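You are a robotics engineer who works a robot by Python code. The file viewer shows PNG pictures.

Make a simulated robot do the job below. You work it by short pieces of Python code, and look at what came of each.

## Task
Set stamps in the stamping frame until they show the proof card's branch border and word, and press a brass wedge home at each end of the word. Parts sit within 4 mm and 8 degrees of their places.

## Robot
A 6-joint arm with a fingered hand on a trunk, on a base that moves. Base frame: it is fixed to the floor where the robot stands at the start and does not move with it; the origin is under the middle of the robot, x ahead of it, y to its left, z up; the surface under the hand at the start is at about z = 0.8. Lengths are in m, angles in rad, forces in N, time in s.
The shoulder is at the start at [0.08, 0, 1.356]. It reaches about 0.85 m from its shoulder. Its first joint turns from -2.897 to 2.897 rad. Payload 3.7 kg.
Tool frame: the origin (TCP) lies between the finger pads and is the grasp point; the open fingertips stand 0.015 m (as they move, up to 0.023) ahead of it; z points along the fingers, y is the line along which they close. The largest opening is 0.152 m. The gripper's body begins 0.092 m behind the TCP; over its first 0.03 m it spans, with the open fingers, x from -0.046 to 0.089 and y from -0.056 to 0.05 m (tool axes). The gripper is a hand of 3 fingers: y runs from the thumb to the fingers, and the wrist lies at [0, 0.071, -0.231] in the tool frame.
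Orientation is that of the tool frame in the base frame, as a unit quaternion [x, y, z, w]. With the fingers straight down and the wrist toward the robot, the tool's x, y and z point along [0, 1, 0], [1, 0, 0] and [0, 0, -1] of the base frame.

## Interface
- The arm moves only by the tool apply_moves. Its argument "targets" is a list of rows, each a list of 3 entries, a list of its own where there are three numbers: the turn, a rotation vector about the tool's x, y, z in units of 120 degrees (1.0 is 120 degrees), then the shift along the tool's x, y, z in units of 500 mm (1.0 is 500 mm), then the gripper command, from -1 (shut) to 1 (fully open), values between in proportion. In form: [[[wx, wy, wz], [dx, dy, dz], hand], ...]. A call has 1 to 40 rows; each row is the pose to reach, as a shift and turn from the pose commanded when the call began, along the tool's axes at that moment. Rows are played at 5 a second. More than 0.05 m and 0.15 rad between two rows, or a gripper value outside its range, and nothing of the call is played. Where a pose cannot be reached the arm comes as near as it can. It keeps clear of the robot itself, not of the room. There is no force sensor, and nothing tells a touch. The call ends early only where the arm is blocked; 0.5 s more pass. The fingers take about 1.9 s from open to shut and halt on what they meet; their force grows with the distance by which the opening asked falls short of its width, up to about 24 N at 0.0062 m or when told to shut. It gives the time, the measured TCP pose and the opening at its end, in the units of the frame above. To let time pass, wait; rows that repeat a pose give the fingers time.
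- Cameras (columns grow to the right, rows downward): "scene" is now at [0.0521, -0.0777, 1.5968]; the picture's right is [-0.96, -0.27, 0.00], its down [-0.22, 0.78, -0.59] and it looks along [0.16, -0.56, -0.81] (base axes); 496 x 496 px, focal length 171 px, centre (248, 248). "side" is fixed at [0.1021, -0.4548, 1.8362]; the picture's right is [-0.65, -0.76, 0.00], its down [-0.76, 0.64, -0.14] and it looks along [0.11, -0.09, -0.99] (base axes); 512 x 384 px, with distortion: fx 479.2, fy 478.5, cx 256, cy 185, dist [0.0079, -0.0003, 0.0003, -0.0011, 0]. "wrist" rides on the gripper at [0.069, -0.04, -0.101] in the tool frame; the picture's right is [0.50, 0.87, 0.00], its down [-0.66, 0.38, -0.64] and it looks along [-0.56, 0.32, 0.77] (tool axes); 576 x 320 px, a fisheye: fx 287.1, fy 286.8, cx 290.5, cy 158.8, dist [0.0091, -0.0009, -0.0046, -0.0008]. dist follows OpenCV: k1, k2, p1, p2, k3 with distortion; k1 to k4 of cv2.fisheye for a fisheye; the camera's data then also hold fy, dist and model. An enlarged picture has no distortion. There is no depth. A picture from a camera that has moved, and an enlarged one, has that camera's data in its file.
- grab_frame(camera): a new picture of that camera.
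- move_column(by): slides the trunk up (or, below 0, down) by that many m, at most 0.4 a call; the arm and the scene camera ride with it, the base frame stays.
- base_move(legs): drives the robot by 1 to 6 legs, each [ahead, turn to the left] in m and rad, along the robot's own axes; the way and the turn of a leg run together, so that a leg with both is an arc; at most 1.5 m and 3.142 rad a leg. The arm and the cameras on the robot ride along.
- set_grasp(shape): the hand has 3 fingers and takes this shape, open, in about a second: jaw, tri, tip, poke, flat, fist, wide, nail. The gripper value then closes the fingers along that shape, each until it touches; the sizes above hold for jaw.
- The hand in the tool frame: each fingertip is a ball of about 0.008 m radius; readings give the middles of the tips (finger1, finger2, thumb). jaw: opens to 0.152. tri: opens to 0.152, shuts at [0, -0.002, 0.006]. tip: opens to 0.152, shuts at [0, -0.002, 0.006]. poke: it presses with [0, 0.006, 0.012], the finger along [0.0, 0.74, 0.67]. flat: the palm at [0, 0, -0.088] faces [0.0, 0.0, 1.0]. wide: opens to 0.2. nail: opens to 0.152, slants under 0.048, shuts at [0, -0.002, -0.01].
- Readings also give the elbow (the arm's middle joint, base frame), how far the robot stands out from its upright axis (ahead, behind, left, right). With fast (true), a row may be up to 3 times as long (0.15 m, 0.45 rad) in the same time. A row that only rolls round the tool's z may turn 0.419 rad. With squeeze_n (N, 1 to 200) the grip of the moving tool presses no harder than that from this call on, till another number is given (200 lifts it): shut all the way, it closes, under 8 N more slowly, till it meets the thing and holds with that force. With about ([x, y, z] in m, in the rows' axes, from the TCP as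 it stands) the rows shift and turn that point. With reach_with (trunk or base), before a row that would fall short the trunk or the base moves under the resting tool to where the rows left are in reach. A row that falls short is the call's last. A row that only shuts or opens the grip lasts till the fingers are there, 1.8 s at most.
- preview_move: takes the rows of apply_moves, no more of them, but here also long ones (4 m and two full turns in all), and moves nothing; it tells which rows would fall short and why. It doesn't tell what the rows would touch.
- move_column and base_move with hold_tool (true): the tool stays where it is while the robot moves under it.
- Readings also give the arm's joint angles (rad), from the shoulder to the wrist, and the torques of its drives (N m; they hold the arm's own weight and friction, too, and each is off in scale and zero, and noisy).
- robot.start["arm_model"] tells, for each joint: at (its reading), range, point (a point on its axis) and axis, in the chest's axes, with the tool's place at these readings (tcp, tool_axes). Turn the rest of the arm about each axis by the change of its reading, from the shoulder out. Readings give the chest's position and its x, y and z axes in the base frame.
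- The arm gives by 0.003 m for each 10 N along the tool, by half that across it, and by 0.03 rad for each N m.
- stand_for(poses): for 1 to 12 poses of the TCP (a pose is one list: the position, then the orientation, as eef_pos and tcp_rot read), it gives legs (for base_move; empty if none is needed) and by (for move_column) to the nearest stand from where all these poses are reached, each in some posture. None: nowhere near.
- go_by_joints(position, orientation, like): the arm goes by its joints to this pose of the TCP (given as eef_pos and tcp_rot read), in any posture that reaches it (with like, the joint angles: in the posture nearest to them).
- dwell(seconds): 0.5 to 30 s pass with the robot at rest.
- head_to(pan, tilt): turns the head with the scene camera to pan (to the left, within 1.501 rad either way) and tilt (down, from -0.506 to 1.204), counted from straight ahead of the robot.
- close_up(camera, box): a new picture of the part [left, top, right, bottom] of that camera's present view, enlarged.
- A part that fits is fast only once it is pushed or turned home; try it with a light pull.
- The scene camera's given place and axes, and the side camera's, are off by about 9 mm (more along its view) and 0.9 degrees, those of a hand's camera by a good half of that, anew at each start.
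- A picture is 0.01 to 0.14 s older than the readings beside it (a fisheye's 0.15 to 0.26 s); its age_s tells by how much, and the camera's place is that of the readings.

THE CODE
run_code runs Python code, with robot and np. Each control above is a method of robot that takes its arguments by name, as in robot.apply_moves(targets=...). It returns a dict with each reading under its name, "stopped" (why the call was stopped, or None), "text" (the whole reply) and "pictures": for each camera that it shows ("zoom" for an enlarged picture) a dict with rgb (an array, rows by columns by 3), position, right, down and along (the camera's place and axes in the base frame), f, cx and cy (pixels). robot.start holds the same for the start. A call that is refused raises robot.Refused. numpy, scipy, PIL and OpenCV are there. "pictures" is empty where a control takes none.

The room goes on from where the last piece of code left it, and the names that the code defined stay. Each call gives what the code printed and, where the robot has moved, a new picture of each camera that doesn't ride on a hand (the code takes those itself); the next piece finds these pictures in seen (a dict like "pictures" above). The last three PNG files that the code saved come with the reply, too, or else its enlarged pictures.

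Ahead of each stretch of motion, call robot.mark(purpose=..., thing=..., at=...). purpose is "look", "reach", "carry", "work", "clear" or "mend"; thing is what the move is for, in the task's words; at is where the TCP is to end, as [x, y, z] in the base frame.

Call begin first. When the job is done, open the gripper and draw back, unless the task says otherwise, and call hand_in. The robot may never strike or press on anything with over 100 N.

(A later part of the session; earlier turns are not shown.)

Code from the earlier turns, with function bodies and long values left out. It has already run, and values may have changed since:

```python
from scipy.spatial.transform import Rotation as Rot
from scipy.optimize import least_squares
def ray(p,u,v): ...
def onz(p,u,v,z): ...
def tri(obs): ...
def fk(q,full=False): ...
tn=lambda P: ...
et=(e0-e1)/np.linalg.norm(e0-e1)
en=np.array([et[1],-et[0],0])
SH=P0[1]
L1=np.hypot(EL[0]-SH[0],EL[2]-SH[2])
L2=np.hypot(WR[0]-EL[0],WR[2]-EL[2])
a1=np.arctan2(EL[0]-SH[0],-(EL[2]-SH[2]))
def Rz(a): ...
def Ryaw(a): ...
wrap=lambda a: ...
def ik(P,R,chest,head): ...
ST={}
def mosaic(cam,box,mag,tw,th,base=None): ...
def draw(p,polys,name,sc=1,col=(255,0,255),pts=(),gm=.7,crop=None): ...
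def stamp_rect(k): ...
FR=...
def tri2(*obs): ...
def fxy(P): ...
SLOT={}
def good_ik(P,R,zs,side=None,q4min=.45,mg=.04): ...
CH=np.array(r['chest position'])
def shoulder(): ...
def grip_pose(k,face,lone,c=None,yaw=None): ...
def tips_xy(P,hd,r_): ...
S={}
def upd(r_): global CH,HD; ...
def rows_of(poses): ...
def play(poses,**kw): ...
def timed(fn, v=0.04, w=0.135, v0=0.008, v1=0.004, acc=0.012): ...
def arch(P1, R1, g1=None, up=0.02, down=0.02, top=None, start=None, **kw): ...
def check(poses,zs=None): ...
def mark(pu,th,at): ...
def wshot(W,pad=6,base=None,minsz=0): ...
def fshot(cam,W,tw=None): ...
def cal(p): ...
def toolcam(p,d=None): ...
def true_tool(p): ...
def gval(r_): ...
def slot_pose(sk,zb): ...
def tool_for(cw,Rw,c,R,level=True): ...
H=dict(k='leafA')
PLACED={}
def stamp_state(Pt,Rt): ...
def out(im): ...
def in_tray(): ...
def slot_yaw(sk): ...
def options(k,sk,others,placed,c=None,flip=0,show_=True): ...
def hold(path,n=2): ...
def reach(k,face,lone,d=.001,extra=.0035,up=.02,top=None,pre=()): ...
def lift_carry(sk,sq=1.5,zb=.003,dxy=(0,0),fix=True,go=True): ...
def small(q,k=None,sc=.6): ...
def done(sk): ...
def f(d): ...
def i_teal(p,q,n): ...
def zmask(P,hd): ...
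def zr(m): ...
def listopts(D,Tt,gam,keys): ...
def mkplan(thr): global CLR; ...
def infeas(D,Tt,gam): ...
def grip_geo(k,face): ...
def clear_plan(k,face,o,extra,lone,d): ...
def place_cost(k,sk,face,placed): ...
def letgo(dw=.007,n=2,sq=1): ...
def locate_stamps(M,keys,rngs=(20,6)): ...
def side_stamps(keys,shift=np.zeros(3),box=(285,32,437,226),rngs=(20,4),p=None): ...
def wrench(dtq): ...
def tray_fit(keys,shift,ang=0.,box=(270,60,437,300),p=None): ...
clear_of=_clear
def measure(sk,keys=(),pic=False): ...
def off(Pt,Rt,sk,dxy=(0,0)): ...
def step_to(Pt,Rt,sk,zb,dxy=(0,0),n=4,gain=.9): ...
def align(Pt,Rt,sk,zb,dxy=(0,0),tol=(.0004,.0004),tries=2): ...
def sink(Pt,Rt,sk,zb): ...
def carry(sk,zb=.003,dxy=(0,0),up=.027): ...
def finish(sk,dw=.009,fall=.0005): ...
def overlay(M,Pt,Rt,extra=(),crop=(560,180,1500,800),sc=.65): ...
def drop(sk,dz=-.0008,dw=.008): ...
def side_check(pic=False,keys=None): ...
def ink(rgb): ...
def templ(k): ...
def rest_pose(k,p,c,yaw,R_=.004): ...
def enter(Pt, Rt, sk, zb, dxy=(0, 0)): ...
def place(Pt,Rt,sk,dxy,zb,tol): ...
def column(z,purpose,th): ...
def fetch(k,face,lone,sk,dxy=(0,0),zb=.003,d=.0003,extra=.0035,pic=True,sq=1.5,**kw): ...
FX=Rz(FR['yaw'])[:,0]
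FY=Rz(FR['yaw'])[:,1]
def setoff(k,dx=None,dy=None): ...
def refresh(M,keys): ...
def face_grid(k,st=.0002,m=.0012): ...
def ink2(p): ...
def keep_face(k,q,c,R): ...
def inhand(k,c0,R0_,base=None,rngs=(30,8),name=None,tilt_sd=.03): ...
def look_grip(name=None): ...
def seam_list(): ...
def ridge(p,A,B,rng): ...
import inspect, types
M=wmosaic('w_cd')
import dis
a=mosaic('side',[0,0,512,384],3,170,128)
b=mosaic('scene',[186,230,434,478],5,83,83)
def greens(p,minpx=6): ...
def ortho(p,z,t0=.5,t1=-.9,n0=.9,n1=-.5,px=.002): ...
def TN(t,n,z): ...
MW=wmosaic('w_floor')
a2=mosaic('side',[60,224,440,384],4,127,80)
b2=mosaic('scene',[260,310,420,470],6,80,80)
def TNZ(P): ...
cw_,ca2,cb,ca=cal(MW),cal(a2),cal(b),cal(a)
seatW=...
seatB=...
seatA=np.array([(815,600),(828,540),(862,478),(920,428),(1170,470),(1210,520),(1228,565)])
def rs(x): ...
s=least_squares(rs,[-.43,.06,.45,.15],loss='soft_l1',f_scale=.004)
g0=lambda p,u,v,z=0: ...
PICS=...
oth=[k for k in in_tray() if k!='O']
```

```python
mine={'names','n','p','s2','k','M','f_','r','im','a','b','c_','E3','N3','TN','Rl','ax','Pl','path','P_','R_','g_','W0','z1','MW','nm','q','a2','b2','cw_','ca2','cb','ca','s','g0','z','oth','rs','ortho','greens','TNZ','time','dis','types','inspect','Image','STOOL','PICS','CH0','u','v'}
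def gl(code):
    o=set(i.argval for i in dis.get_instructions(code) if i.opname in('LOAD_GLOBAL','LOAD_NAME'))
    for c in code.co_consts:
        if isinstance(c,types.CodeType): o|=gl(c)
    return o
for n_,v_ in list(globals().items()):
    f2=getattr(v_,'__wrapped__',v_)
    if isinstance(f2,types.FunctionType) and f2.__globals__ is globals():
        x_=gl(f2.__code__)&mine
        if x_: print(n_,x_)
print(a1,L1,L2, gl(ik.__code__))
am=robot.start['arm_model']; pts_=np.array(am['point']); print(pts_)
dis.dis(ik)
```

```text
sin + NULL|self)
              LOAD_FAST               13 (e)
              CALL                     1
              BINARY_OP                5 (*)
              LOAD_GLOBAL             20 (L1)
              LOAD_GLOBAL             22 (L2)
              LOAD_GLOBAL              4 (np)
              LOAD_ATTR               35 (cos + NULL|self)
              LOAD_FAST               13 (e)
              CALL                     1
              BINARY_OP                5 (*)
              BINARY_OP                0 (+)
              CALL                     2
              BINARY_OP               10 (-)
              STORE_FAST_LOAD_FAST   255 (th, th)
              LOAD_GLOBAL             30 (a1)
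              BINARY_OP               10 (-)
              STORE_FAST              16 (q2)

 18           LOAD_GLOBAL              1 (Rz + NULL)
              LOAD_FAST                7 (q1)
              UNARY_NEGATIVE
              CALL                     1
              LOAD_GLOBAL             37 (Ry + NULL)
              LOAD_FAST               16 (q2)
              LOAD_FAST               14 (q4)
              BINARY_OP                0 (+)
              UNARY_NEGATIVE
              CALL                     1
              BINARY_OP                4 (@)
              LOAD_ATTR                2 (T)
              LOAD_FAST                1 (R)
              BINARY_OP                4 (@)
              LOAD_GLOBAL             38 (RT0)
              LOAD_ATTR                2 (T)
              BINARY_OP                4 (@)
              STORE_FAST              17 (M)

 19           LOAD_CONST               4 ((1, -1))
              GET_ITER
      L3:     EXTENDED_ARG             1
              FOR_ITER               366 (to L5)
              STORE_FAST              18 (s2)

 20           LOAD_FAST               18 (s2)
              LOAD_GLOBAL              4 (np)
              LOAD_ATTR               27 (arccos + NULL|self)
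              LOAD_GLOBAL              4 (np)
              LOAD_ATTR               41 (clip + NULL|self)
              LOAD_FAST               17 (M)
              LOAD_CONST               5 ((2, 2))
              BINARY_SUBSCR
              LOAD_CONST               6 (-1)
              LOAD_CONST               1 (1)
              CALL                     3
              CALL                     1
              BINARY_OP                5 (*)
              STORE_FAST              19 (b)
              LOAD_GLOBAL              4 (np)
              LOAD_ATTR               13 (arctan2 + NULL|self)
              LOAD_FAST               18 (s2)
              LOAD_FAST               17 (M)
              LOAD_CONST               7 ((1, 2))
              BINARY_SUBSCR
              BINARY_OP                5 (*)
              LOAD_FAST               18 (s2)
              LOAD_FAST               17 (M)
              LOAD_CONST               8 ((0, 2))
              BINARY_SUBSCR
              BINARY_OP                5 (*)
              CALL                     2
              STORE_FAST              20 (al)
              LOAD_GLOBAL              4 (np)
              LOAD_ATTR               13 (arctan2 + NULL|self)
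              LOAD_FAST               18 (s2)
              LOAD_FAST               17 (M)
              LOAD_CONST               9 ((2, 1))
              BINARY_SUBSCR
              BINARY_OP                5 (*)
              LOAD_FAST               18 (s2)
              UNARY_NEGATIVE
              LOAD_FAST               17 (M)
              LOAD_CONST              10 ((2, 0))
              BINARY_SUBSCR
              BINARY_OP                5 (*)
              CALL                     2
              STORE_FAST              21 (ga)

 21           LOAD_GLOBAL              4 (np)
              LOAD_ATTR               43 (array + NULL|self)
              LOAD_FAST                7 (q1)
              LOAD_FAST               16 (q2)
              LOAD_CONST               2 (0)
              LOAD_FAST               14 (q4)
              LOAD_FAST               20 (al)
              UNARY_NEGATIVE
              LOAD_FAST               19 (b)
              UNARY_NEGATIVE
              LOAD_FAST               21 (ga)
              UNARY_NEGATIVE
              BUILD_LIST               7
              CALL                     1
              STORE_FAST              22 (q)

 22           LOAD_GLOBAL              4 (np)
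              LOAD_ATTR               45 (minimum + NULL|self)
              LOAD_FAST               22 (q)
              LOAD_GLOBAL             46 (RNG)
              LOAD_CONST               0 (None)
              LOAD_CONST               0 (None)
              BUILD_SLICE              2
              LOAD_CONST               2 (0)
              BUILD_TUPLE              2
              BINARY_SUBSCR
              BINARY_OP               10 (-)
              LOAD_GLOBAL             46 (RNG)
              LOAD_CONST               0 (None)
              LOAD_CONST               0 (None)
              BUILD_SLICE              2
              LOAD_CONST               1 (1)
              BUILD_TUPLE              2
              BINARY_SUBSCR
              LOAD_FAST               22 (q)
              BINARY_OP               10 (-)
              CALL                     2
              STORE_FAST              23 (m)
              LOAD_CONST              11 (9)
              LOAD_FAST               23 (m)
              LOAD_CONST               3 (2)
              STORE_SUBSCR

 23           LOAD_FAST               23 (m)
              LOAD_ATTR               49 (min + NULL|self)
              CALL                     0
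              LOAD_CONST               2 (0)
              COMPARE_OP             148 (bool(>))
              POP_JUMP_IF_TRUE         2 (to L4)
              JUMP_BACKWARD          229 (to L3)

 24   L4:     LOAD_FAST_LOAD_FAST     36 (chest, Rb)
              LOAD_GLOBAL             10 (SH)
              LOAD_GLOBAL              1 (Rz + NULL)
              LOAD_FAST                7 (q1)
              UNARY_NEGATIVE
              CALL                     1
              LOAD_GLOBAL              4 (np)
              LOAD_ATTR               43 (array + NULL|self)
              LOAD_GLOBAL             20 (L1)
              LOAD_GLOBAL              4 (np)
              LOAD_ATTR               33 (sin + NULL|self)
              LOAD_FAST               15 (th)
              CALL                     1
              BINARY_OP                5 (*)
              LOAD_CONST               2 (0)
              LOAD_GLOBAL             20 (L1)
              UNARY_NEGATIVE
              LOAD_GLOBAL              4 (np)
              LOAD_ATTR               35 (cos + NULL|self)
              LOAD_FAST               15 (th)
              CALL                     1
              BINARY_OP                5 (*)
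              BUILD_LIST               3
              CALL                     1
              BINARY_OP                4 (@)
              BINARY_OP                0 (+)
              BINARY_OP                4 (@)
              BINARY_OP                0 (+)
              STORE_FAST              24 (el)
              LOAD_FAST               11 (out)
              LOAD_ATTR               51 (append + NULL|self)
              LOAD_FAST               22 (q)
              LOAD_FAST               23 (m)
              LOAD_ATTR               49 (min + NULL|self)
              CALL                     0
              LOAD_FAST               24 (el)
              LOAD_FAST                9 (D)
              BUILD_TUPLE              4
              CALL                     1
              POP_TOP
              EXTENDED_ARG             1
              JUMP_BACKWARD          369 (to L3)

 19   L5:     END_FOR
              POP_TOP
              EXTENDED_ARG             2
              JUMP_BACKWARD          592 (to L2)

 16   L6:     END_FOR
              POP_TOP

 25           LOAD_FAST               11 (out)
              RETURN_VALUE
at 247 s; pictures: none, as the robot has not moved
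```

```python
for n_,v_ in list(globals().items()):
    f2=getattr(v_,'__wrapped__',v_)
    if isinstance(f2,types.FunctionType) and f2.__globals__ is globals():
        x_=gl(f2.__code__)&(mine-{'Image'})
        if x_: print(n_,x_)
print(a1,L1,L2,SH, gl(ik.__code__),gl(fk.__code__))
print([ (i.opname,i.argval) for i in dis.get_instructions(ik)][:150])
```

```text
ik {'a2'}
after {'M'}
_meas {'M'}
TN {'E3', 'N3'}
rs {'cw_', 'cb', 'ca2', 'TNZ'}
g0 {'TNZ'}
gl {'types', 'dis'}
v_ {'types', 'dis'}
f2 {'types', 'dis'}
0.10231056756553682 0.34320151195048515 0.2639737886918589 [0.0799 0.0002 0.0001] {'L2', 'WT', 'L1', 'RT0', 'SH', 'Rz', 'Ry', 'np', 'RNG', 'abs', 'a2', 'a1'} {'PT', 'Rot', 'range', 'AX', 'Q0', 'np', 'TA', 'T0'}
[('RESUME', 0), ('LOAD_GLOBAL', 'Rz'), ('LOAD_FAST', 'head'), ('CALL', 1), ('STORE_FAST_LOAD_FAST', ('Rb', 'Rb')), ('LOAD_ATTR', 'T'), ('LOAD_GLOBAL', 'np'), ('LOAD_ATTR', 'asarray'), ('LOAD_FAST', 'P'), ('CALL', 1), ('LOAD_FAST', 'chest'), ('BINARY_OP', 10), ('BINARY_OP', 4), ('STORE_FAST_LOAD_FAST', ('p', 'Rb')), ('LOAD_ATTR', 'T'), ('LOAD_FAST', 'R'), ('BINARY_OP', 4), ('STORE_FAST', 'R'), ('LOAD_FAST_LOAD_FAST', ('p', 'R')), ('LOAD_GLOBAL', 'WT'), ('BINARY_OP', 4), ('BINARY_OP', 0), ('LOAD_GLOBAL', 'SH'), ('BINARY_OP', 10), ('STORE_FAST', 'w'), ('LOAD_GLOBAL', 'np'), ('LOAD_ATTR', 'arctan2'), ('LOAD_FAST', 'w'), ('LOAD_CONST', 1), ('BINARY_SUBSCR', None), ('LOAD_FAST', 'w'), ('LOAD_CONST', 0), ('BINARY_SUBSCR', None), ('CALL', 2), ('UNARY_NEGATIVE', None), ('STORE_FAST', 'q1'), ('LOAD_GLOBAL', 'np'), ('LOAD_ATTR', 'hypot'), ('LOAD_FAST', 'w'), ('LOAD_CONST', 0), ('BINARY_SUBSCR', None), ('LOAD_FAST', 'w'), ('LOAD_CONST', 1), ('BINARY_SUBSCR', None), ('CALL', 2), ('STORE_FAST', 'rho'), ('LOAD_GLOBAL', 'np'), ('LOAD_ATTR', 'linalg'), ('LOAD_ATTR', 'norm'),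 ('LOAD_FAST', 'w'), ('CALL', 1), ('STORE_FAST', 'D'), ('LOAD_FAST_LOAD_FAST', ('D', 'D')), ('BINARY_OP', 5), ('LOAD_GLOBAL', 'L1'), ('LOAD_GLOBAL', 'L1'), ('BINARY_OP', 5), ('BINARY_OP', 10), ('LOAD_GLOBAL', 'L2'), ('LOAD_GLOBAL', 'L2'), ('BINARY_OP', 5), ('BINARY_OP', 10), ('LOAD_CONST', 2), ('LOAD_GLOBAL', 'L1'), ('BINARY_OP', 5), ('LOAD_GLOBAL', 'L2'), ('BINARY_OP', 5), ('BINARY_OP', 11), ('STORE_FAST', 'c'), ('LOAD_GLOBAL', 'abs'), ('LOAD_FAST', 'c'), ('CALL', 1), ('LOAD_CONST', 1), ('COMPARE_OP', '>'), ('POP_JUMP_IF_FALSE', 468), ('BUILD_LIST', 0), ('RETURN_VALUE', None), ('BUILD_LIST', 0), ('STORE_FAST', 'out'), ('LOAD_CONST', (1, -1)), ('GET_ITER', None), ('EXTENDED_ARG', 2), ('FOR_ITER', 1660), ('STORE_FAST', 'sg'), ('LOAD_FAST', 'sg'), ('LOAD_GLOBAL', 'np'), ('LOAD_ATTR', 'arccos'), ('LOAD_FAST', 'c'), ('CALL', 1), ('BINARY_OP', 5), ('STORE_FAST_LOAD_FAST', ('e', 'e')), ('LOAD_GLOBAL', 'a2'), ('LOAD_GLOBAL', 'a1'), ('BINARY_OP', 10), ('BINARY_OP', 10), ('STORE_FAST', 'q4'), ('LOAD_GLOBAL', 'np'), ('LOAD_ATTR', 'arctan2'), ('LOAD_FAST_LOAD_FAST', ('rho', 'w')), ('LOAD_CONST', 2), ('BINARY_SUBSCR', None), ('UNARY_NEGATIVE', None), ('CALL', 2), ('LOAD_GLOBAL', 'np'), ('LOAD_ATTR', 'arctan2'), ('LOAD_GLOBAL', 'L2'), ('LOAD_GLOBAL', 'np'), ('LOAD_ATTR', 'sin'), ('LOAD_FAST', 'e'), ('CALL', 1), ('BINARY_OP', 5), ('LOAD_GLOBAL', 'L1'), ('LOAD_GLOBAL', 'L2'), ('LOAD_GLOBAL', 'np'), ('LOAD_ATTR', 'cos'), ('LOAD_FAST', 'e'), ('CALL', 1), ('BINARY_OP', 5), ('BINARY_OP', 0), ('CALL', 2), ('BINARY_OP', 10), ('STORE_FAST_LOAD_FAST', ('th', 'th')), ('LOAD_GLOBAL', 'a1'), ('BINARY_OP', 10), ('STORE_FAST', 'q2'), ('LOAD_GLOBAL', 'Rz'), ('LOAD_FAST', 'q1'), ('UNARY_NEGATIVE', None), ('CALL', 1), ('LOAD_GLOBAL', 'Ry'), ('LOAD_FAST', 'q2'), ('LOAD_FAST', 'q4'), ('BINARY_OP', 0), ('UNARY_NEGATIVE',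 None), ('CALL', 1), ('BINARY_OP', 4), ('LOAD_ATTR', 'T'), ('LOAD_FAST', 'R'), ('BINARY_OP', 4), ('LOAD_GLOBAL', 'RT0'), ('LOAD_ATTR', 'T'), ('BINARY_OP', 4), ('STORE_FAST', 'M'), ('LOAD_CONST', (1, -1)), ('GET_ITER', None), ('EXTENDED_ARG', 1), ('FOR_ITER', 1650), ('STORE_FAST', 's2'), ('LOAD_FAST', 's2'), ('LOAD_GLOBAL', 'np')]
at 247 s; pictures: none, as the robot has not moved
```

```python
picA2=a2; v1_=pts_[3]-pts_[1]; v2_=pts_[5]-pts_[3]
print(np.arctan2(np.hypot(*v1_[:2]),-v1_[2])-am['at'][1],a1)
a2=float(np.arctan2(np.hypot(*v2_[:2]),-v2_[2])-am['at'][1]-am['at'][3]); print(a2)
HD=S['r']['robot x, y, heading'][2]
for o_ in ik(S['Pc'],S['Rc'],CH,HD): print(np.round(o_[0],3))
print(S['q'])
for k_,s2 in (('E','E'),('L','L')):
    print(k_); options(k_,s2,[o for o in oth if o!=k_],PLACED)
```

```text
0.10236446728833593 0.10231056756553682
-0.13321318385730535
[ 1.317  0.238  0.     1.558  0.748 -1.185  1.738]
[ 1.323  0.243  0.     1.559  0.752 -1.19   1.738]
E
E E {'face': 0, 'lone': 0, 'psi': (102, 58), 'z1': (1.3, 1.36), 'z2': (1.21, 1.45), 'clear': 25.3, 'drop': 5.1}
E E {'face': 1, 'lone': 2, 'psi': (72, 28), 'z1': (1.18, 1.41), 'z2': (1.22, 1.45), 'clear': 12.1, 'drop': 9.8}
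L
L L {'face': 0, 'lone': 0, 'psi': (80, 59), 'z1': (1.14, 1.32), 'z2': (1.2, 1.45), 'clear': 1.7, 'drop': 10.7}
L L {'face': 1, 'lone': 2, 'psi': (50, 30), 'z1': (1.12, 1.37), 'z2': (1.22, 1.45), 'clear': -0.7, 'drop': 10.6}
at 247 s; pictures: none, as the robot has not moved
```

```python
for k_,s2 in (('twigC',(-1,-1.5)),('twigC',(1,-1.5)),('twigA',(1,-1.5)),('twigA',(-1,-1.5)),('cornA',(-2,-1.5)),('cornA',(2,-1.5)),('cornB',(2,-1.5)),('cornB',(-2,-1.5))):
    options(k_,s2,[o for o in oth if o!=k_],PLACED)
print('--- without twigC')
for k_,s2 in (('cornA',(-2,-1.5)),('cornA',(2,-1.5)),('L','L')):
    options(k_,s2,[o for o in oth if o not in(k_,'twigC')],PLACED)
print('--- without twigC, wedge2')
for k_,s2 in (('cornA',(-2,-1.5)),('cornA',(2,-1.5))):
    options(k_,s2,[o for o in oth if o not in(k_,'twigC','wedge2')],PLACED)
for o in oth:
    if o!='L': print(o,round(1000*clear_of('L',1,[o],.003,2,-.001),1),end='; ')
print(); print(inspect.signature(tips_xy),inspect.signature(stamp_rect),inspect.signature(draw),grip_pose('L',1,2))
```

```text
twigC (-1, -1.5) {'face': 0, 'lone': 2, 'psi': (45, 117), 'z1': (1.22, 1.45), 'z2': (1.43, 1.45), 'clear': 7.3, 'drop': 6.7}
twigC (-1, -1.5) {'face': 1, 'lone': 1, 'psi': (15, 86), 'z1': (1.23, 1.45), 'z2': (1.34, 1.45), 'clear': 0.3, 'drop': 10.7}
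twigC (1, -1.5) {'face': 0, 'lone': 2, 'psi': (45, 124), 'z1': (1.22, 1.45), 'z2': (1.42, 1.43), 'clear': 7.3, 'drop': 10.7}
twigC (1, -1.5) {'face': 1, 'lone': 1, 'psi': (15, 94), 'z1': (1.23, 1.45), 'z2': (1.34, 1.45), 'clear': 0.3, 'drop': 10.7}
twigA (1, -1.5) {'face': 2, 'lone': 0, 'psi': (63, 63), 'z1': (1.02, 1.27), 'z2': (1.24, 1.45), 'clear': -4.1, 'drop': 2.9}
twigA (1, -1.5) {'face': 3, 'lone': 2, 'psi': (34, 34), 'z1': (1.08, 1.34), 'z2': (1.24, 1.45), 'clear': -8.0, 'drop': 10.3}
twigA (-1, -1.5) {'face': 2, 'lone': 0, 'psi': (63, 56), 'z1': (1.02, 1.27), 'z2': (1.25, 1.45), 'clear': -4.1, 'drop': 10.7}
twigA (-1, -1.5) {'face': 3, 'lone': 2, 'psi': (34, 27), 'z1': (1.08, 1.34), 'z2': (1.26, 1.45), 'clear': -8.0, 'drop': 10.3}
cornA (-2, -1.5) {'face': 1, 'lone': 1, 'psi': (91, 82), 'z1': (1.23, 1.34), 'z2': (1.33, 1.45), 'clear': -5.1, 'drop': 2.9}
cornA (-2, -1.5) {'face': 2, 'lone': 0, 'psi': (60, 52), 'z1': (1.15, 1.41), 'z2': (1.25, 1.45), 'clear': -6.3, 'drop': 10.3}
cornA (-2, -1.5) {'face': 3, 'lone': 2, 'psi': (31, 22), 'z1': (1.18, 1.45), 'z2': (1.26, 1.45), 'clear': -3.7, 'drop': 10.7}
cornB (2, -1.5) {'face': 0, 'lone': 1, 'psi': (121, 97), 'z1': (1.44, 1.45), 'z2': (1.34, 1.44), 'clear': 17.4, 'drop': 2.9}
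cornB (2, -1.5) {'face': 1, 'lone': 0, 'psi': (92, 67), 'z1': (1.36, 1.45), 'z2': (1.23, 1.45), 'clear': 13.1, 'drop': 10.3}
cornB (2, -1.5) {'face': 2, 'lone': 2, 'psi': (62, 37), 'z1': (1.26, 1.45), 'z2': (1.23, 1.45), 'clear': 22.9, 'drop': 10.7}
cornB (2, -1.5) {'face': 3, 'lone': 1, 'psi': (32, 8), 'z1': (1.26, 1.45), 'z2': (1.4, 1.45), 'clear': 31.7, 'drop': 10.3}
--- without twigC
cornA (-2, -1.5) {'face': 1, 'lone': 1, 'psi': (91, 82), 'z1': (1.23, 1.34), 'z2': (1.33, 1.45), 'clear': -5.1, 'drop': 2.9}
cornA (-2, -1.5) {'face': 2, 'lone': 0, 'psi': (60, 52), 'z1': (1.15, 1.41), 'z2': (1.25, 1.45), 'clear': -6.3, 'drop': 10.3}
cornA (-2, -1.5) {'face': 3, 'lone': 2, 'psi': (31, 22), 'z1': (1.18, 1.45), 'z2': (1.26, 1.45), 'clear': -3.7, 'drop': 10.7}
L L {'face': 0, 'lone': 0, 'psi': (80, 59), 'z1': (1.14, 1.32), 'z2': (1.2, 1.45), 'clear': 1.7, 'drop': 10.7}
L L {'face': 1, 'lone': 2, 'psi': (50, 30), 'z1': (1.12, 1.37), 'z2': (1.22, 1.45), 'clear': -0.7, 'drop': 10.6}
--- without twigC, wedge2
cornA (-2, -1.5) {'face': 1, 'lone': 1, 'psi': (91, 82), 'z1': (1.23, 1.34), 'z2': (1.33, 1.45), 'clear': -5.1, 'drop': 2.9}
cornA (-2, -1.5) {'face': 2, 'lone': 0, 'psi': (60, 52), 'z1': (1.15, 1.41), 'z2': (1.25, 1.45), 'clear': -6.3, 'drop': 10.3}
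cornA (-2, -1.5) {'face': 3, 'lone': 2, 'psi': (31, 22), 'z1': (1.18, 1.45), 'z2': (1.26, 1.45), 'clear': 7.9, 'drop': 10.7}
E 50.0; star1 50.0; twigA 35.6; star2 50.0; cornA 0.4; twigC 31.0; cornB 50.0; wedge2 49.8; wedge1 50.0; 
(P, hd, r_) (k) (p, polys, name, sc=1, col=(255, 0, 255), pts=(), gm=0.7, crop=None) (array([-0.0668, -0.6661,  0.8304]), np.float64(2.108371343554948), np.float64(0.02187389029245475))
at 247 s; pictures: none, as the robot has not moved
```

```python
for o in oth:
    if o!='twigC': print(o,round(1000*clear_of('twigC',1,[o],.0035,1,-.0012),1),end='; ')
print()
def grip_ok(R0_):
    dy=np.degrees(Rot.from_matrix(H['R']@R0_.T).as_rotvec()); tr=np.hypot(*np.array(S['r']['fingertips'])[:,:2].T)*1000
    ok=np.abs(dy).max()<3 and np.ptp(tr)<4 and abs(tr.mean()-(H['next']['r']*1000-3))<2
    print('grip turn',dy.round(1),'tips',tr.round(1),'expected',round(H['next']['r']*1000-3,1),'ok' if ok else 'NOT OK'); return ok
def take(k,face,lone,sk,d=-.0012,extra=.0035,sq=2,chk=True,**kw):
    reach(k,face,lone,d=d,extra=extra,**kw)
    if chk: side_check()
    assert np.abs(H['err']).max()<.003
    R0_=H['R'].copy(); lift_carry(sk,sq,go=False); return grip_ok(R0_)
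print(H.get('next'), ST['twigC'])
P_,hd_,r_=grip_pose('twigC',1,1); print(np.round(tn(P_),3),np.degrees(hd_),r_)
path=arch(P_+[0,0,.006],Ryaw(hd_),g1=gval(r_+.0035),up=.002,down=.02,top=.895); print(check(path),[np.round(tn(x[0]),3) for x in path])
```

```text
E 50.0; star1 50.0; twigA 50.0; star2 50.0; cornA 4.0; L 36.7; cornB 17.2; wedge2 27.9; wedge1 50.0; 
O {'c': array([-0.0273, -0.5792,  0.8304]), 'a': np.float64(3.606264912566501), 'yaw': np.float64(-1.1051034167324363)}
[-0.402  0.42   0.83 ] 86.68223829574441 0.029896604464641825
rows 10 margin 0.222 q4 1.35 elbow z 1.070 step 0.17
True [array([-0.496,  0.214,  0.902]), array([-0.486,  0.235,  0.901]), array([-0.473,  0.264,  0.9  ]), array([-0.458,  0.298,  0.897]), array([-0.443,  0.331,  0.893]), array([-0.428,  0.364,  0.888]), array([-0.413,  0.396,  0.879]), array([-0.403,  0.418,  0.863]), array([-0.402,  0.42 ,  0.845]), array([-0.402,  0.42 ,  0.836])]
at 247 s; pictures: none, as the robot has not moved
```

```python
def grip_ok(R0_):
    dy=np.degrees(Rot.from_matrix(H['R']@R0_.T).as_rotvec()); tr=np.hypot(*np.array(S['r']['fingertips'])[:,:2].T)*1000
    ex=grip_geo(H['k'],H['face'])[1]*1000-3.5
    ok=np.abs(dy).max()<3 and np.ptp(tr)<4 and abs(tr.mean()-ex)<2
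    print('grip turn',dy.round(1),'tips',tr.round(1),'expected',round(ex,1),'ok' if ok else 'NOT OK'); return ok
sk=(-1,-1.5)
ok=take('twigC',1,1,sk,up=.002,top=.895); small(H['q'],sc=.6)
```

```text
clear 4.0 psi 15
rows 13 margin 0.220 q4 1.35 elbow z 1.070 step 0.18
t 249.9 P [-0.0324 -0.5811  0.8358] err mm [-1.9 -0.3  0.2] rot err deg [-0.11  0.12  0.11] q [ 0.728  0.3    0.     1.354  0.244 -0.993  2.752] zs 1.3963 w 0.0468 tip r [31.1 31.2 31.1] z [6.8 6.  6.1]
in hand twigC 4 e 0.07  c [-4.35  1.42  5.06] tilt [ 0.18 -0.14] dyaw 0.11
stamp minus aim mm [ 1.22 -0.44  0.14]
side: leafA (0.1,-4.5;-0.1), cornC (1.0,0.4;0.2), N (0.5,0.3;0.2), berryD (-0.8,-0.3;0.3), berryA (0.1,0.3;0.2), twigB (0.6,-0.1;0.3), berryC (0.4,-3.5;-0.1), leafB (0.2,-0.8;-0.5), berryB (-0.3,-0.5;-0.1), twigD (-0.6,0.4;0.1), cornD (-0.5,-0.5;0.4)
t 251.1 P [-0.0323 -0.5812  0.8359] err mm [-1.8 -0.4  0.3] rot err deg [-0.11  0.12  0.11] q [ 0.728  0.298  0.     1.354  0.244 -0.993  2.752] zs 1.3963 w 0.0371 tip r [25.8 26.6 26.1] z [6.9 6.  6. ]
in hand twigC 4 e 0.12 ph 0.005 c [-4.01  1.41  5.49] tilt [ 0.24 -0.04] dyaw 0.54
grip turn [ 0.1 -0.1  0.5] tips [25.8 26.6 26.1] expected 26.4 ok
at 251 s; pictures: scene, side, v109.png
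```

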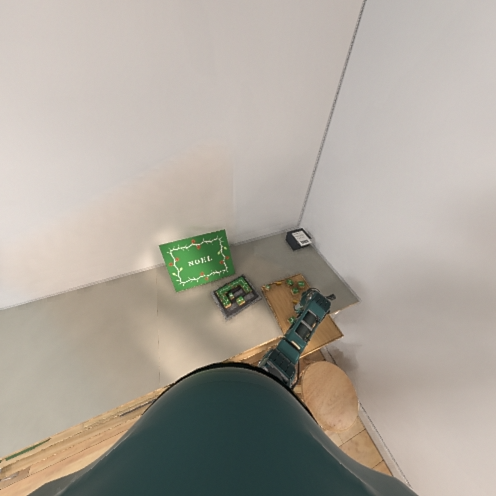

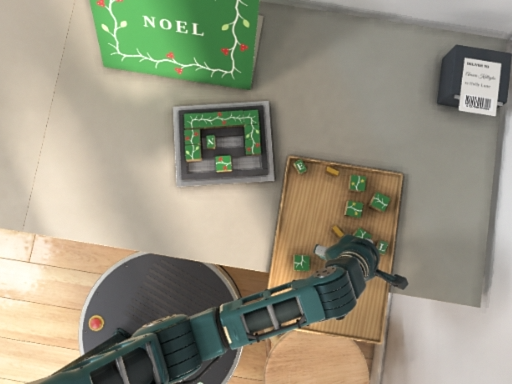

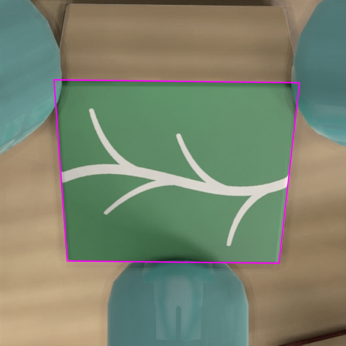

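```python
def keep_arm(name):
    PICS[name]=(mosaic('side',[32,192,416,384],3,128,96),S['q'].copy(),CH.copy())
keep_arm('s3')
carry(sk,.003,(-.003,0)); Pt,Rt=measure(sk,pic=True)
```

```text
rows 23 margin 0.213 q4 1.37 elbow z 1.069 step 0.09
t 255.8 P [ 0.3041 -0.5024  0.8566] err mm [-0.1 -0.5  2.4] rot err deg [-0.06 -0.1  -0.19] q [ 0.052  0.333  0.     1.382  0.709 -1.761  1.571] zs 1.3963 w 0.0373 tip r [27.1 24.2 26.1] z [6.1 6.3 6. ]
in hand twigC 4 e 0.07 ph 0.030 c [-2.38  1.92  1.71] tilt [ 6.04 11.58] dyaw 2.44
locate 26 of 30 rms 0.84 sd mm [0.09 0.06 0.09]
bottom off slot mm [-6.76  1.99] top off [-1.75  1.85] over wall 10.19 yaw off -2.59 | tool-cmd mm [ 0.54 -0.43  2.13] [ 0.07  0.07 -0.13]
at 256 s; pictures: scene, side, v111.png
```

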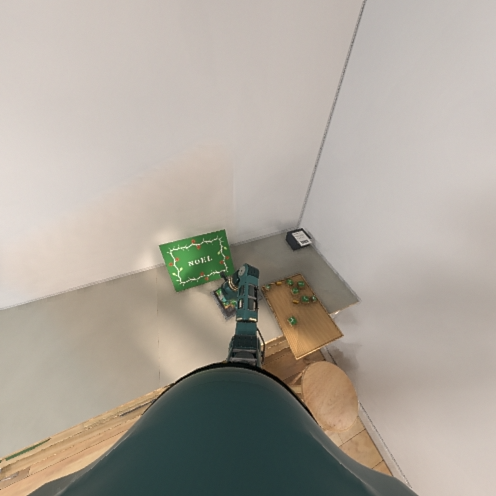

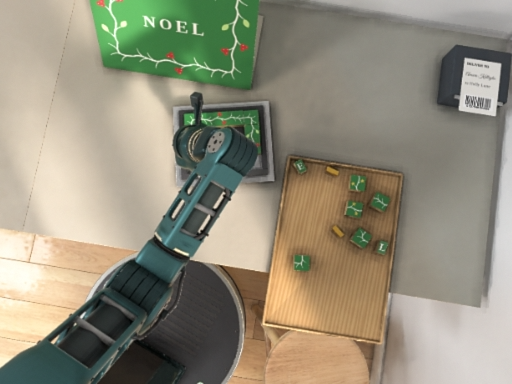

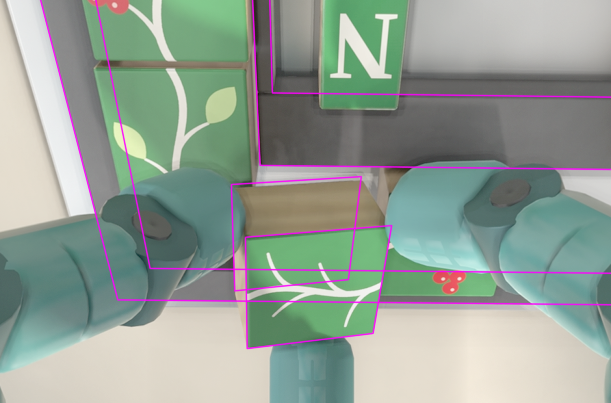

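```python
cw,Rw,bt=stamp_state(Pt,Rt)
tb=np.r_[ST['berryD']['c'][:2],FR['zw']+.011+.0040]; dP=tb-bt; dP[2]+=.0008; print(dP*1000)
Pn=S['Pc']+dP; R_=S['Rc']
path=[(S['Pc']+[0,0,.004],R_,-1.),(S['Pc']+[0,0,.009]+dP*[.1,.1,0],R_,-1.),(S['Pc']+[0,0,.011]+dP*[.4,.4,0],R_,-1.),(S['Pc']+[0,0,.011]+dP*[.75,.75,0],R_,-1.),(Pn+[0,0,.0035],R_,-1.),(Pn+[0,0,.0012],R_,-1.),(Pn,R_,-1.)]
assert check(path); mark('mend','twig stamp',Pn); play(hold(path,2))
Pt,Rt=measure((0,-1.5),pic=True)
```

```text
[-24.5239 -29.088    5.6113]
rows 7 margin 0.213 q4 1.28 elbow z 1.085 step 0.04
t 257.7 P [ 0.2792 -0.5307  0.8619] err mm [-0.4  0.3  2.1] rot err deg [ 0.    0.   -0.19] q [ 0.127  0.403  0.     1.29   0.702 -1.791  1.497] zs 1.3963 w 0.0367 tip r [26.4 26.9 26.9] z [5.8 5.8 5.7]
in hand twigC 4 e 0.05 ph 0.023 c [-3.26  0.53  1.52] tilt [3.32 6.9 ] dyaw 1.67
locate 30 of 33 rms 0.82 sd mm [0.11 0.06 0.06]
bottom off slot mm [-0.54 -1.06] top off [ 2.42 -1.24] over wall 14.53 yaw off -4.27 | tool-cmd mm [0.1  0.13 1.05] [ 0.09 -0.02 -0.17]
at 258 s; pictures: scene, side, v113.png
```

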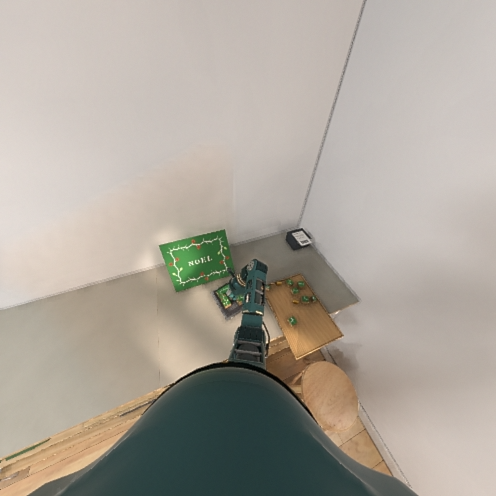

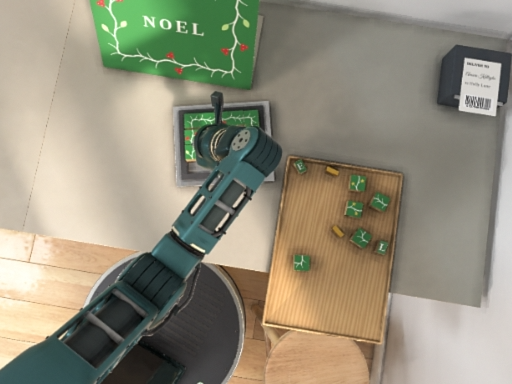

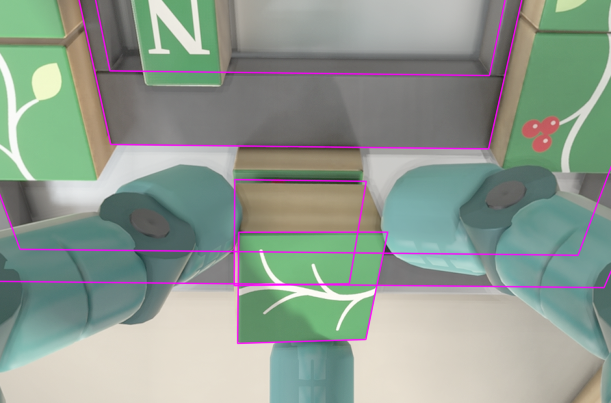

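```python
mark('mend','twig stamp',S['Pc'])
g_open=gval(grip_geo('twigC',1)[1]+.0045); play([(S['Pc'],S['Rc'],g_open)]*4,squeeze_n=1)
cw,Rw,bt=stamp_state(Pt,Rt); c_exp=Rt.T@(np.r_[bt[:2],FR['zw']+.033]-Pt); R_exp=Rt.T@Rz(np.arctan2(Rw[1,0],Rw[0,0]))
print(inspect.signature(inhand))
c1,R1_,q1_=inhand('twigC',c_exp,R_exp,tilt_sd=.01); small(q1_,sc=.6)
print('world',((fxy(Pt+Rt@c1)-SLOT[(0,-1.5)]['xy'])*1000).round(2),'top over wall',((Pt+Rt@c1)[2]-FR['zw'])*1000,'yaw',np.degrees(wrap(np.arctan2((Rt@R1_)[1,0],(Rt@R1_)[0,0])-slot_yaw(sk))))
```

```text
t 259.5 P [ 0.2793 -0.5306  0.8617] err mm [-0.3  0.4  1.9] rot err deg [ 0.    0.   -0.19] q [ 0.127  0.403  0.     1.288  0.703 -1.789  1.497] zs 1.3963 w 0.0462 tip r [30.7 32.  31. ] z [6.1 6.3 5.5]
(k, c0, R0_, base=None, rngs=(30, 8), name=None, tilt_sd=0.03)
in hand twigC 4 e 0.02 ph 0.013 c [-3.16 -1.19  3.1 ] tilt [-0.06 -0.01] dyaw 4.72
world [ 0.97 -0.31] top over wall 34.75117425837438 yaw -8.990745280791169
at 260 s; pictures: scene, side, v114.png
```

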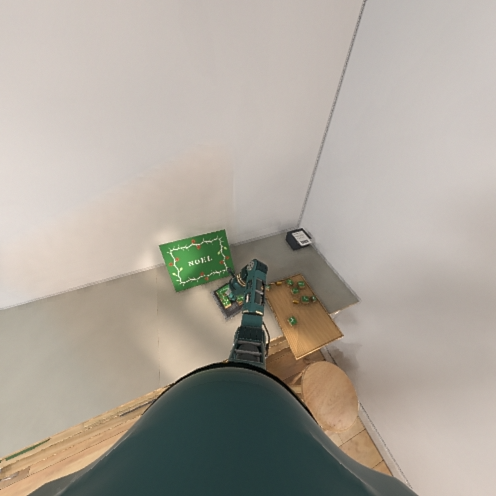

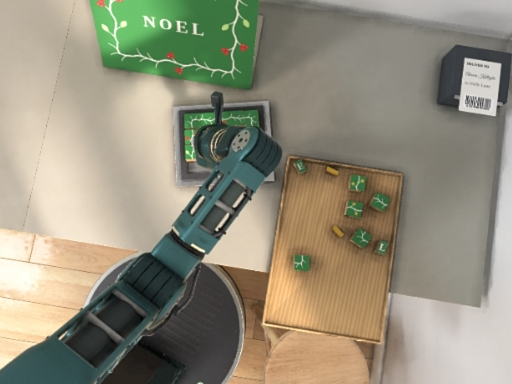

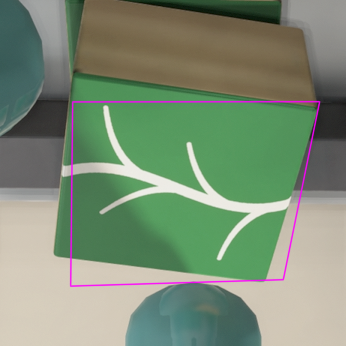

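```python
Rw1=Rt@R1_; cw1=Pt+Rt@c1; yw=np.arctan2(Rw1[1,0],Rw1[0,0])
P_,hd_,r_=grip_pose('twigC',1,1,c=cw1,yaw=yw); Rn=Ryaw(hd_); Pg=P_+[0,0,.0050]; Pn=Pg-(Pt-S['Pc'])
print((Pn-S['Pc'])*1000,np.degrees(Rot.from_matrix(Rn@S['Rc'].T).as_rotvec()))
Rm=Rot.from_rotvec(.5*Rot.from_matrix(Rn@S['Rc'].T).as_rotvec()).as_matrix()@S['Rc']
path=[((Pn+S['Pc'])/2,Rm,g_open),(Pn,Rn,g_open),(Pn,Rn,g_open),(Pn,Rn,-1.),(Pn,Rn,-1.),(Pn,Rn,-1.)]; assert check(path)
mark('mend','twig stamp',Pn); play(path,squeeze_n=2)
R0_=Rn.T@Rz(yw); H['c'],H['R'],H['q']=inhand('twigC',Rn.T@(cw1-Pg),R0_); print(grip_ok(R0_)); small(H['q'],sc=.6)
```

```text
[2.3252 0.8118 1.9069] [ 0.      0.     -9.6321]
rows 6 margin 0.268 q4 1.31 elbow z 1.090 step 0.08
t 261.5 P [ 0.2813 -0.5292  0.862 ] err mm [-0.7  1.   0.3] rot err deg [ 0.16  0.02 -0.  ] q [ 0.124  0.363  0.     1.356  0.705 -1.705  1.646] zs 1.3963 w 0.0333 tip r [26.4 26.6 24.2] z [6.3 6.4 6.3]
in hand twigC 4 e 0.05 ph 0.009 c [-2.77  2.36  4.2 ] tilt [-0.14  0.26] dyaw -0.30
grip turn [ 0.3  0.1 -0.3] tips [26.4 26.6 24.2] expected 26.4 ok
True
at 262 s; pictures: scene, side, v115.png
```

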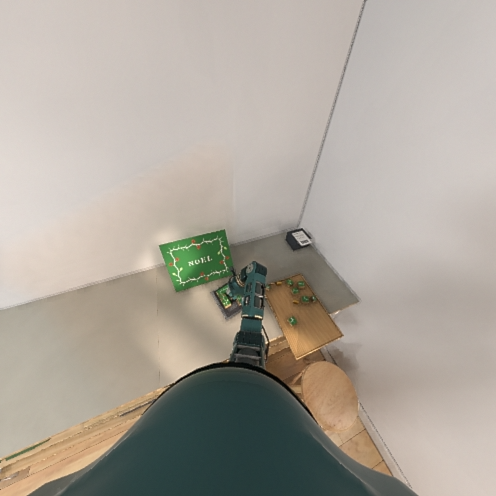

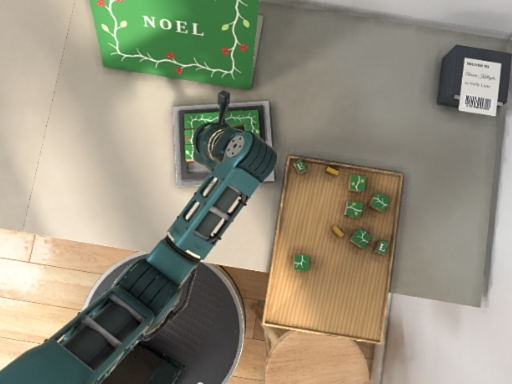

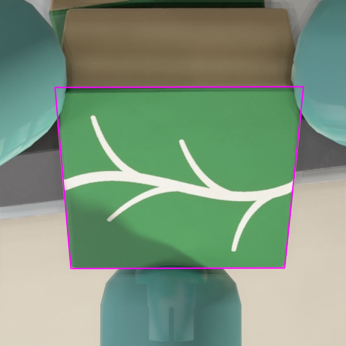

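```python
from scipy.interpolate import PchipInterpolator
def tool_at(sk,dx,dy,zb,err=(0,0,.0008)):
    cw,Rw=slot_pose(sk,FR['zw']+zb); cw=cw+FX*dx+FY*dy
    Pn,Rn=tool_for(cw,Rz(H.get('flip',0)*np.pi)@Rw,H['c'],H['R']); Rn=Ryaw(np.arctan2(Rn[1,1],Rn[0,1])); return cw-Rn@H['c']-np.array(err),Rn
def through(Ps,Rs,ns,g=-1.):
    # smooth rows through way points; ns = rows for each leg
    Ps=np.array([S['Pc']]+list(Ps)); rv=np.array([[0,0,0.]]+[Rot.from_matrix(R_@S['Rc'].T).as_rotvec() for R_ in Rs]); ts=np.r_[0,np.cumsum(ns)]
    f1,f2=PchipInterpolator(ts,Ps),PchipInterpolator(ts,rv); gs=np.broadcast_to(g,len(ts)) if np.ndim(g)==0 else np.r_[S['g'],g]
    return [(f1(i),Rot.from_rotvec(f2(i)).as_matrix()@S['Rc'],float(np.interp(i,ts,gs))) for i in range(1,ts[-1]+1)]
print(FX,FY,slot_pose(sk,FR['zw']))
W_=[(S['Pc']+[0,0,.004],S['Rc']),tool_at(sk,-.007,-.008,.016),tool_at(sk,-.007,-.008,.0035),tool_at(sk,-.006,.0009,.003)]
path=through([w[0] for w in W_],[w[1] for w in W_],[1,5,3,4]); assert check(path)
mark('carry','twig stamp',path[-1][0]); play(hold(path,3))
setoff('leafA',dy=.0002); setoff('berryC',dy=-.0005)
Pt,Rt=measure(sk,pic=True); refresh(M,['leafA','berryC','berryD'])
```

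```text
[-0.5966 -0.8026  0.    ] [ 0.8026 -0.5966  0.    ] (array([ 0.2994, -0.5012,  0.845 ]), array([[ 0.5966, -0.8026,  0.    ],
       [ 0.8026,  0.5966,  0.    ],
       [ 0.    ,  0.    ,  1.    ]]))
rows 13 margin 0.224 q4 1.36 elbow z 1.080 step 0.03
t 264.8 P [ 0.3062 -0.4976  0.8528] err mm [-0.8  1.   1.4] rot err deg [-0.25  0.03  0.03] q [ 0.044  0.316  0.     1.391  0.703 -1.737  1.581] zs 1.3963 w 0.0337 tip r [26.4 26.6 25. ] z [6.3 6.4 7.3]
in hand twigC 4 e 0.01 ph 0.009 c [-2.84  2.54  4.13] tilt [ 0.33 -0.39] dyaw -0.01
locate 24 of 29 rms 0.7 sd mm [0.08 0.06 0.08]
bottom off slot mm [-6.04  0.23] top off [-6.12  0.45] over wall 2.48 yaw off -0.08 | tool-cmd mm [-0.09  0.36  0.2 ] [ 0.02  0.09 -0.1 ]
  wrist leafA [-0.1 -0.4] 0.9
  wrist berryC [ 0.  -0.9] 0.92
at 265 s; pictures: scene, side, v117.png
```

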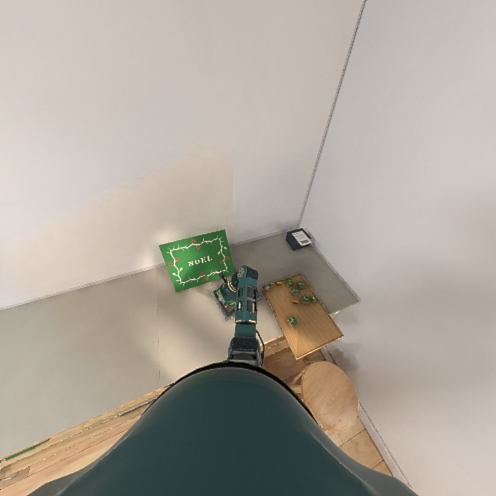

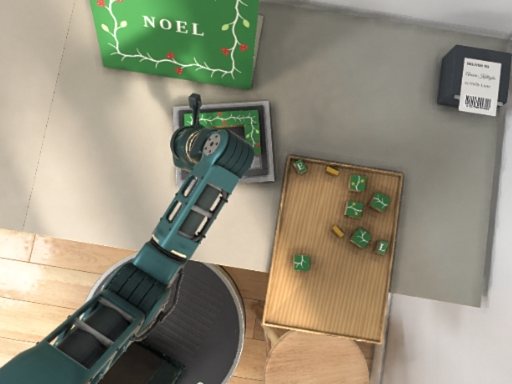

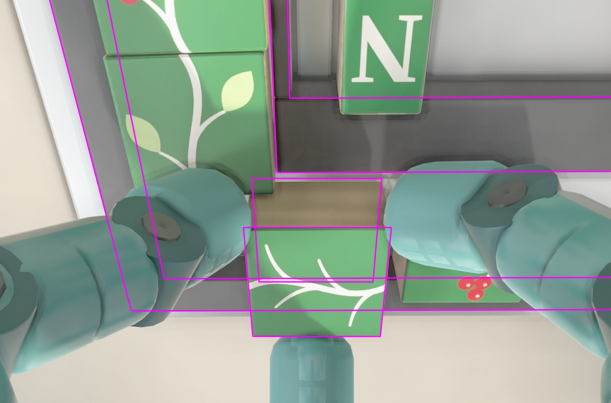

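```python
step_to(Pt,Rt,sk,.0018,(-.0003,-.0001)); Pt,Rt=measure(sk)
Pt,Rt,ok=place(Pt,Rt,sk,(-.0003,-.0001),-.0012,(.0009,.0004)); print(ok); small(H['q'],sc=.6)
```

```text
t 266.1 P [ 0.3037 -0.5012  0.8516] err mm [0.6 1.7 0.8] rot err deg [0.1  0.01 0.03] q [ 0.059  0.326  0.     1.374  0.712 -1.74   1.566] zs 1.3963 w 0.0337 tip r [26.4 26.6 25. ] z [6.3 6.4 7.3]
in hand twigC 4 e 0.04 ph 0.010 c [-2.86  2.54  4.16] tilt [ 0.24 -0.38] dyaw 0.02
locate 26 of 28 rms 0.63 sd mm [0.07 0.06 0.07]
bottom off slot mm [-1.38 -0.09] top off [-1.36 -0.01] over wall 1.86 yaw off -0.06 | tool-cmd mm [0.6  1.14 0.27] [ 0.25  0.19 -0.05]
t 267.1 P [ 0.3039 -0.5029  0.8517] err mm [1.5 0.9 1.1] rot err deg [0.1  0.01 0.03] q [ 0.061  0.33   0.     1.367  0.712 -1.74   1.562] zs 1.3963 w 0.0329 tip r [25.8 26.6 25. ] z [6.8 6.4 7.3]
in hand twigC 4 e 0.03 ph 0.010 c [-2.88  2.53  4.47] tilt [0.21 0.53] dyaw 0.02
locate 26 of 28 rms 0.62 sd mm [0.07 0.05 0.07]
bottom off slot mm [-0.19  0.39] top off [0.13 0.3 ] over wall 1.47 yaw off -0.07 | tool-cmd mm [0.62 0.6  0.36] [ 0.28  0.24 -0.04]
t 268.4 P [ 0.3014 -0.5027  0.852 ] err mm [-1.   0.5  1.2] rot err deg [ 0.08 -0.29  0.02] q [ 0.058  0.321  0.     1.382  0.703 -1.737  1.562] zs 1.3963 w 0.0324 tip r [25.8 26.6 25. ] z [6.8 6.4 7.3]
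in hand twigC 4 e 0.01 ph 0.010 c [-2.91  2.43  4.27] tilt [0.9  0.06] dyaw 0.04
locate 26 of 28 rms 0.61 sd mm [0.07 0.05 0.07]
bottom off slot mm [-0.13 -0.45] top off [-0.11 -0.28] over wall 1.60 yaw off -0.11 | tool-cmd mm [0.29 0.51 0.08] [ 0.09 -0.07 -0.03]
t 269.9 P [ 0.3007 -0.5031  0.85  ] err mm [-1.7  0.1  2. ] rot err deg [ 0.08 -0.29  0.02] q [ 0.058  0.321  0.     1.375  0.703 -1.73   1.557] zs 1.3963 w 0.0332 tip r [25.8 26.6 25. ] z [6.8 6.4 7.3]
in hand twigC 4 e 0.03 ph 0.010 c [-2.93  2.46  4.51] tilt [-0.14  0.48] dyaw 0.01
locate 24 of 27 rms 0.57 sd mm [0.07 0.05 0.07]
bottom off slot mm [-0.04  0.  ] top off [-0.07 -0.25] over wall -0.67 yaw off -0.13 | tool-cmd mm [0.31 0.47 0.85] [ 0.09 -0.09 -0.05]
slip in hand mm [-0.01  0.03  0.24]
True
at 270 s; pictures: scene, side, v122.png
```

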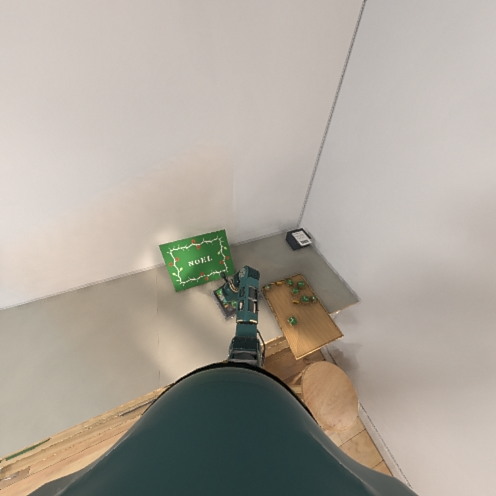

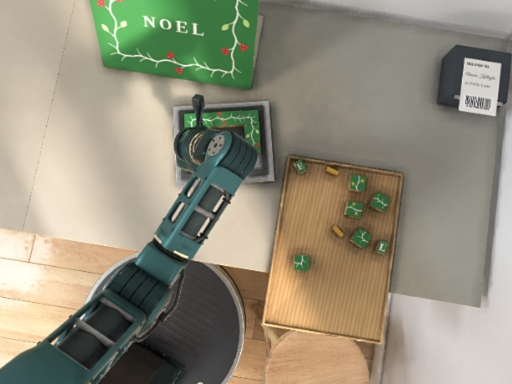

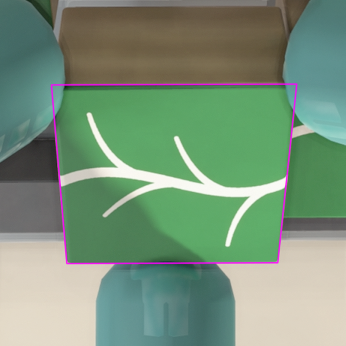

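```python
drop(sk,dz=0); done(sk)
```

```text
t 271.4 P [ 0.3007 -0.5031  0.8501] err mm [-1.7  0.1  2.1] rot err deg [ 0.08 -0.29  0.02] q [ 0.058  0.321  0.     1.375  0.703 -1.73   1.557] zs 1.3963 w 0.0386 tip r [29.7 28.5 29. ] z [6.7 6.  6.7]
in hand twigC 4 e 0.07 ph 0.018 c [-2.72  2.35 14.94] tilt [ 0.72 -0.01] dyaw 0.07
moved in frame axes mm [  0.11   0.28 -10.43]
at 271 s; pictures: scene, side, v123.png
```

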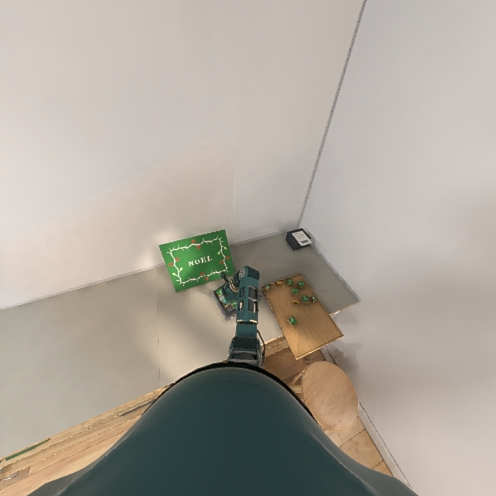

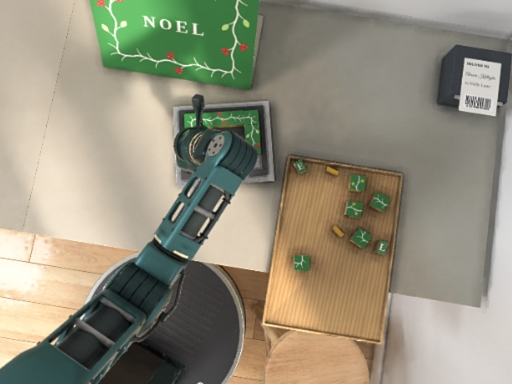

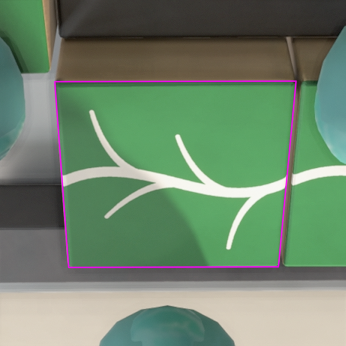

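```python
sk='E'
ok=take('E',1,2,sk,d=-.0005); small(H['q'],sc=.6)
```

```text
clear 12.2 psi 72
rows 13 margin 0.215 q4 0.66 elbow z 1.084 step 0.16
t 274.1 P [ 0.1718 -0.6468  0.8368] err mm [-0.7  0.3  1.9] rot err deg [-0.09 -0.07 -0.02] q [ 0.382  0.681  0.     0.696  0.714 -1.312  1.576] zs 1.3963 w 0.0312 tip r [23.3 21.9 24.2] z [5.9 5.9 5.9]
in hand E 4 e 0.15  c [0.34 1.88 6.49] tilt [0.05 0.1 ] dyaw -0.13
stamp minus aim mm [-0.24 -0.29 -1.99]
side: leafA (-0.0,0.2;1.5), cornC (1.0,0.4;0.2), N (0.5,0.3;0.2), berryD (-0.1,0.1;-0.2), berryA (0.1,0.3;0.2), twigB (0.6,-0.1;0.4), berryC (0.0,-0.2;1.5), leafB (0.2,-0.8;-0.5), berryB (-0.3,-0.5;-0.1), twigD (-0.6,0.4;0.1), cornD (-0.5,-0.5;0.4), twigC (0.1,0.1;-0.2)
t 275.9 P [ 0.1725 -0.6455  0.8342] err mm [0.2 1.9 1.3] rot err deg [-0.09 -0.07 -0.02] q [ 0.382  0.689  0.     0.667  0.717 -1.299  1.562] zs 1.3963 w 0.0205 tip r [18.2 17.4 17.7] z [6.5 5.6 6.5]
in hand E 4 e 0.03 ph 0.044 c [-0.28  2.84  3.  ] tilt [ 0.23 -0.19] dyaw 0.69
grip turn [-0.3 -0.2  0.7] tips [18.2 17.4 17.7] expected 18.4 ok
at 276 s; pictures: scene, side, v124.png
```

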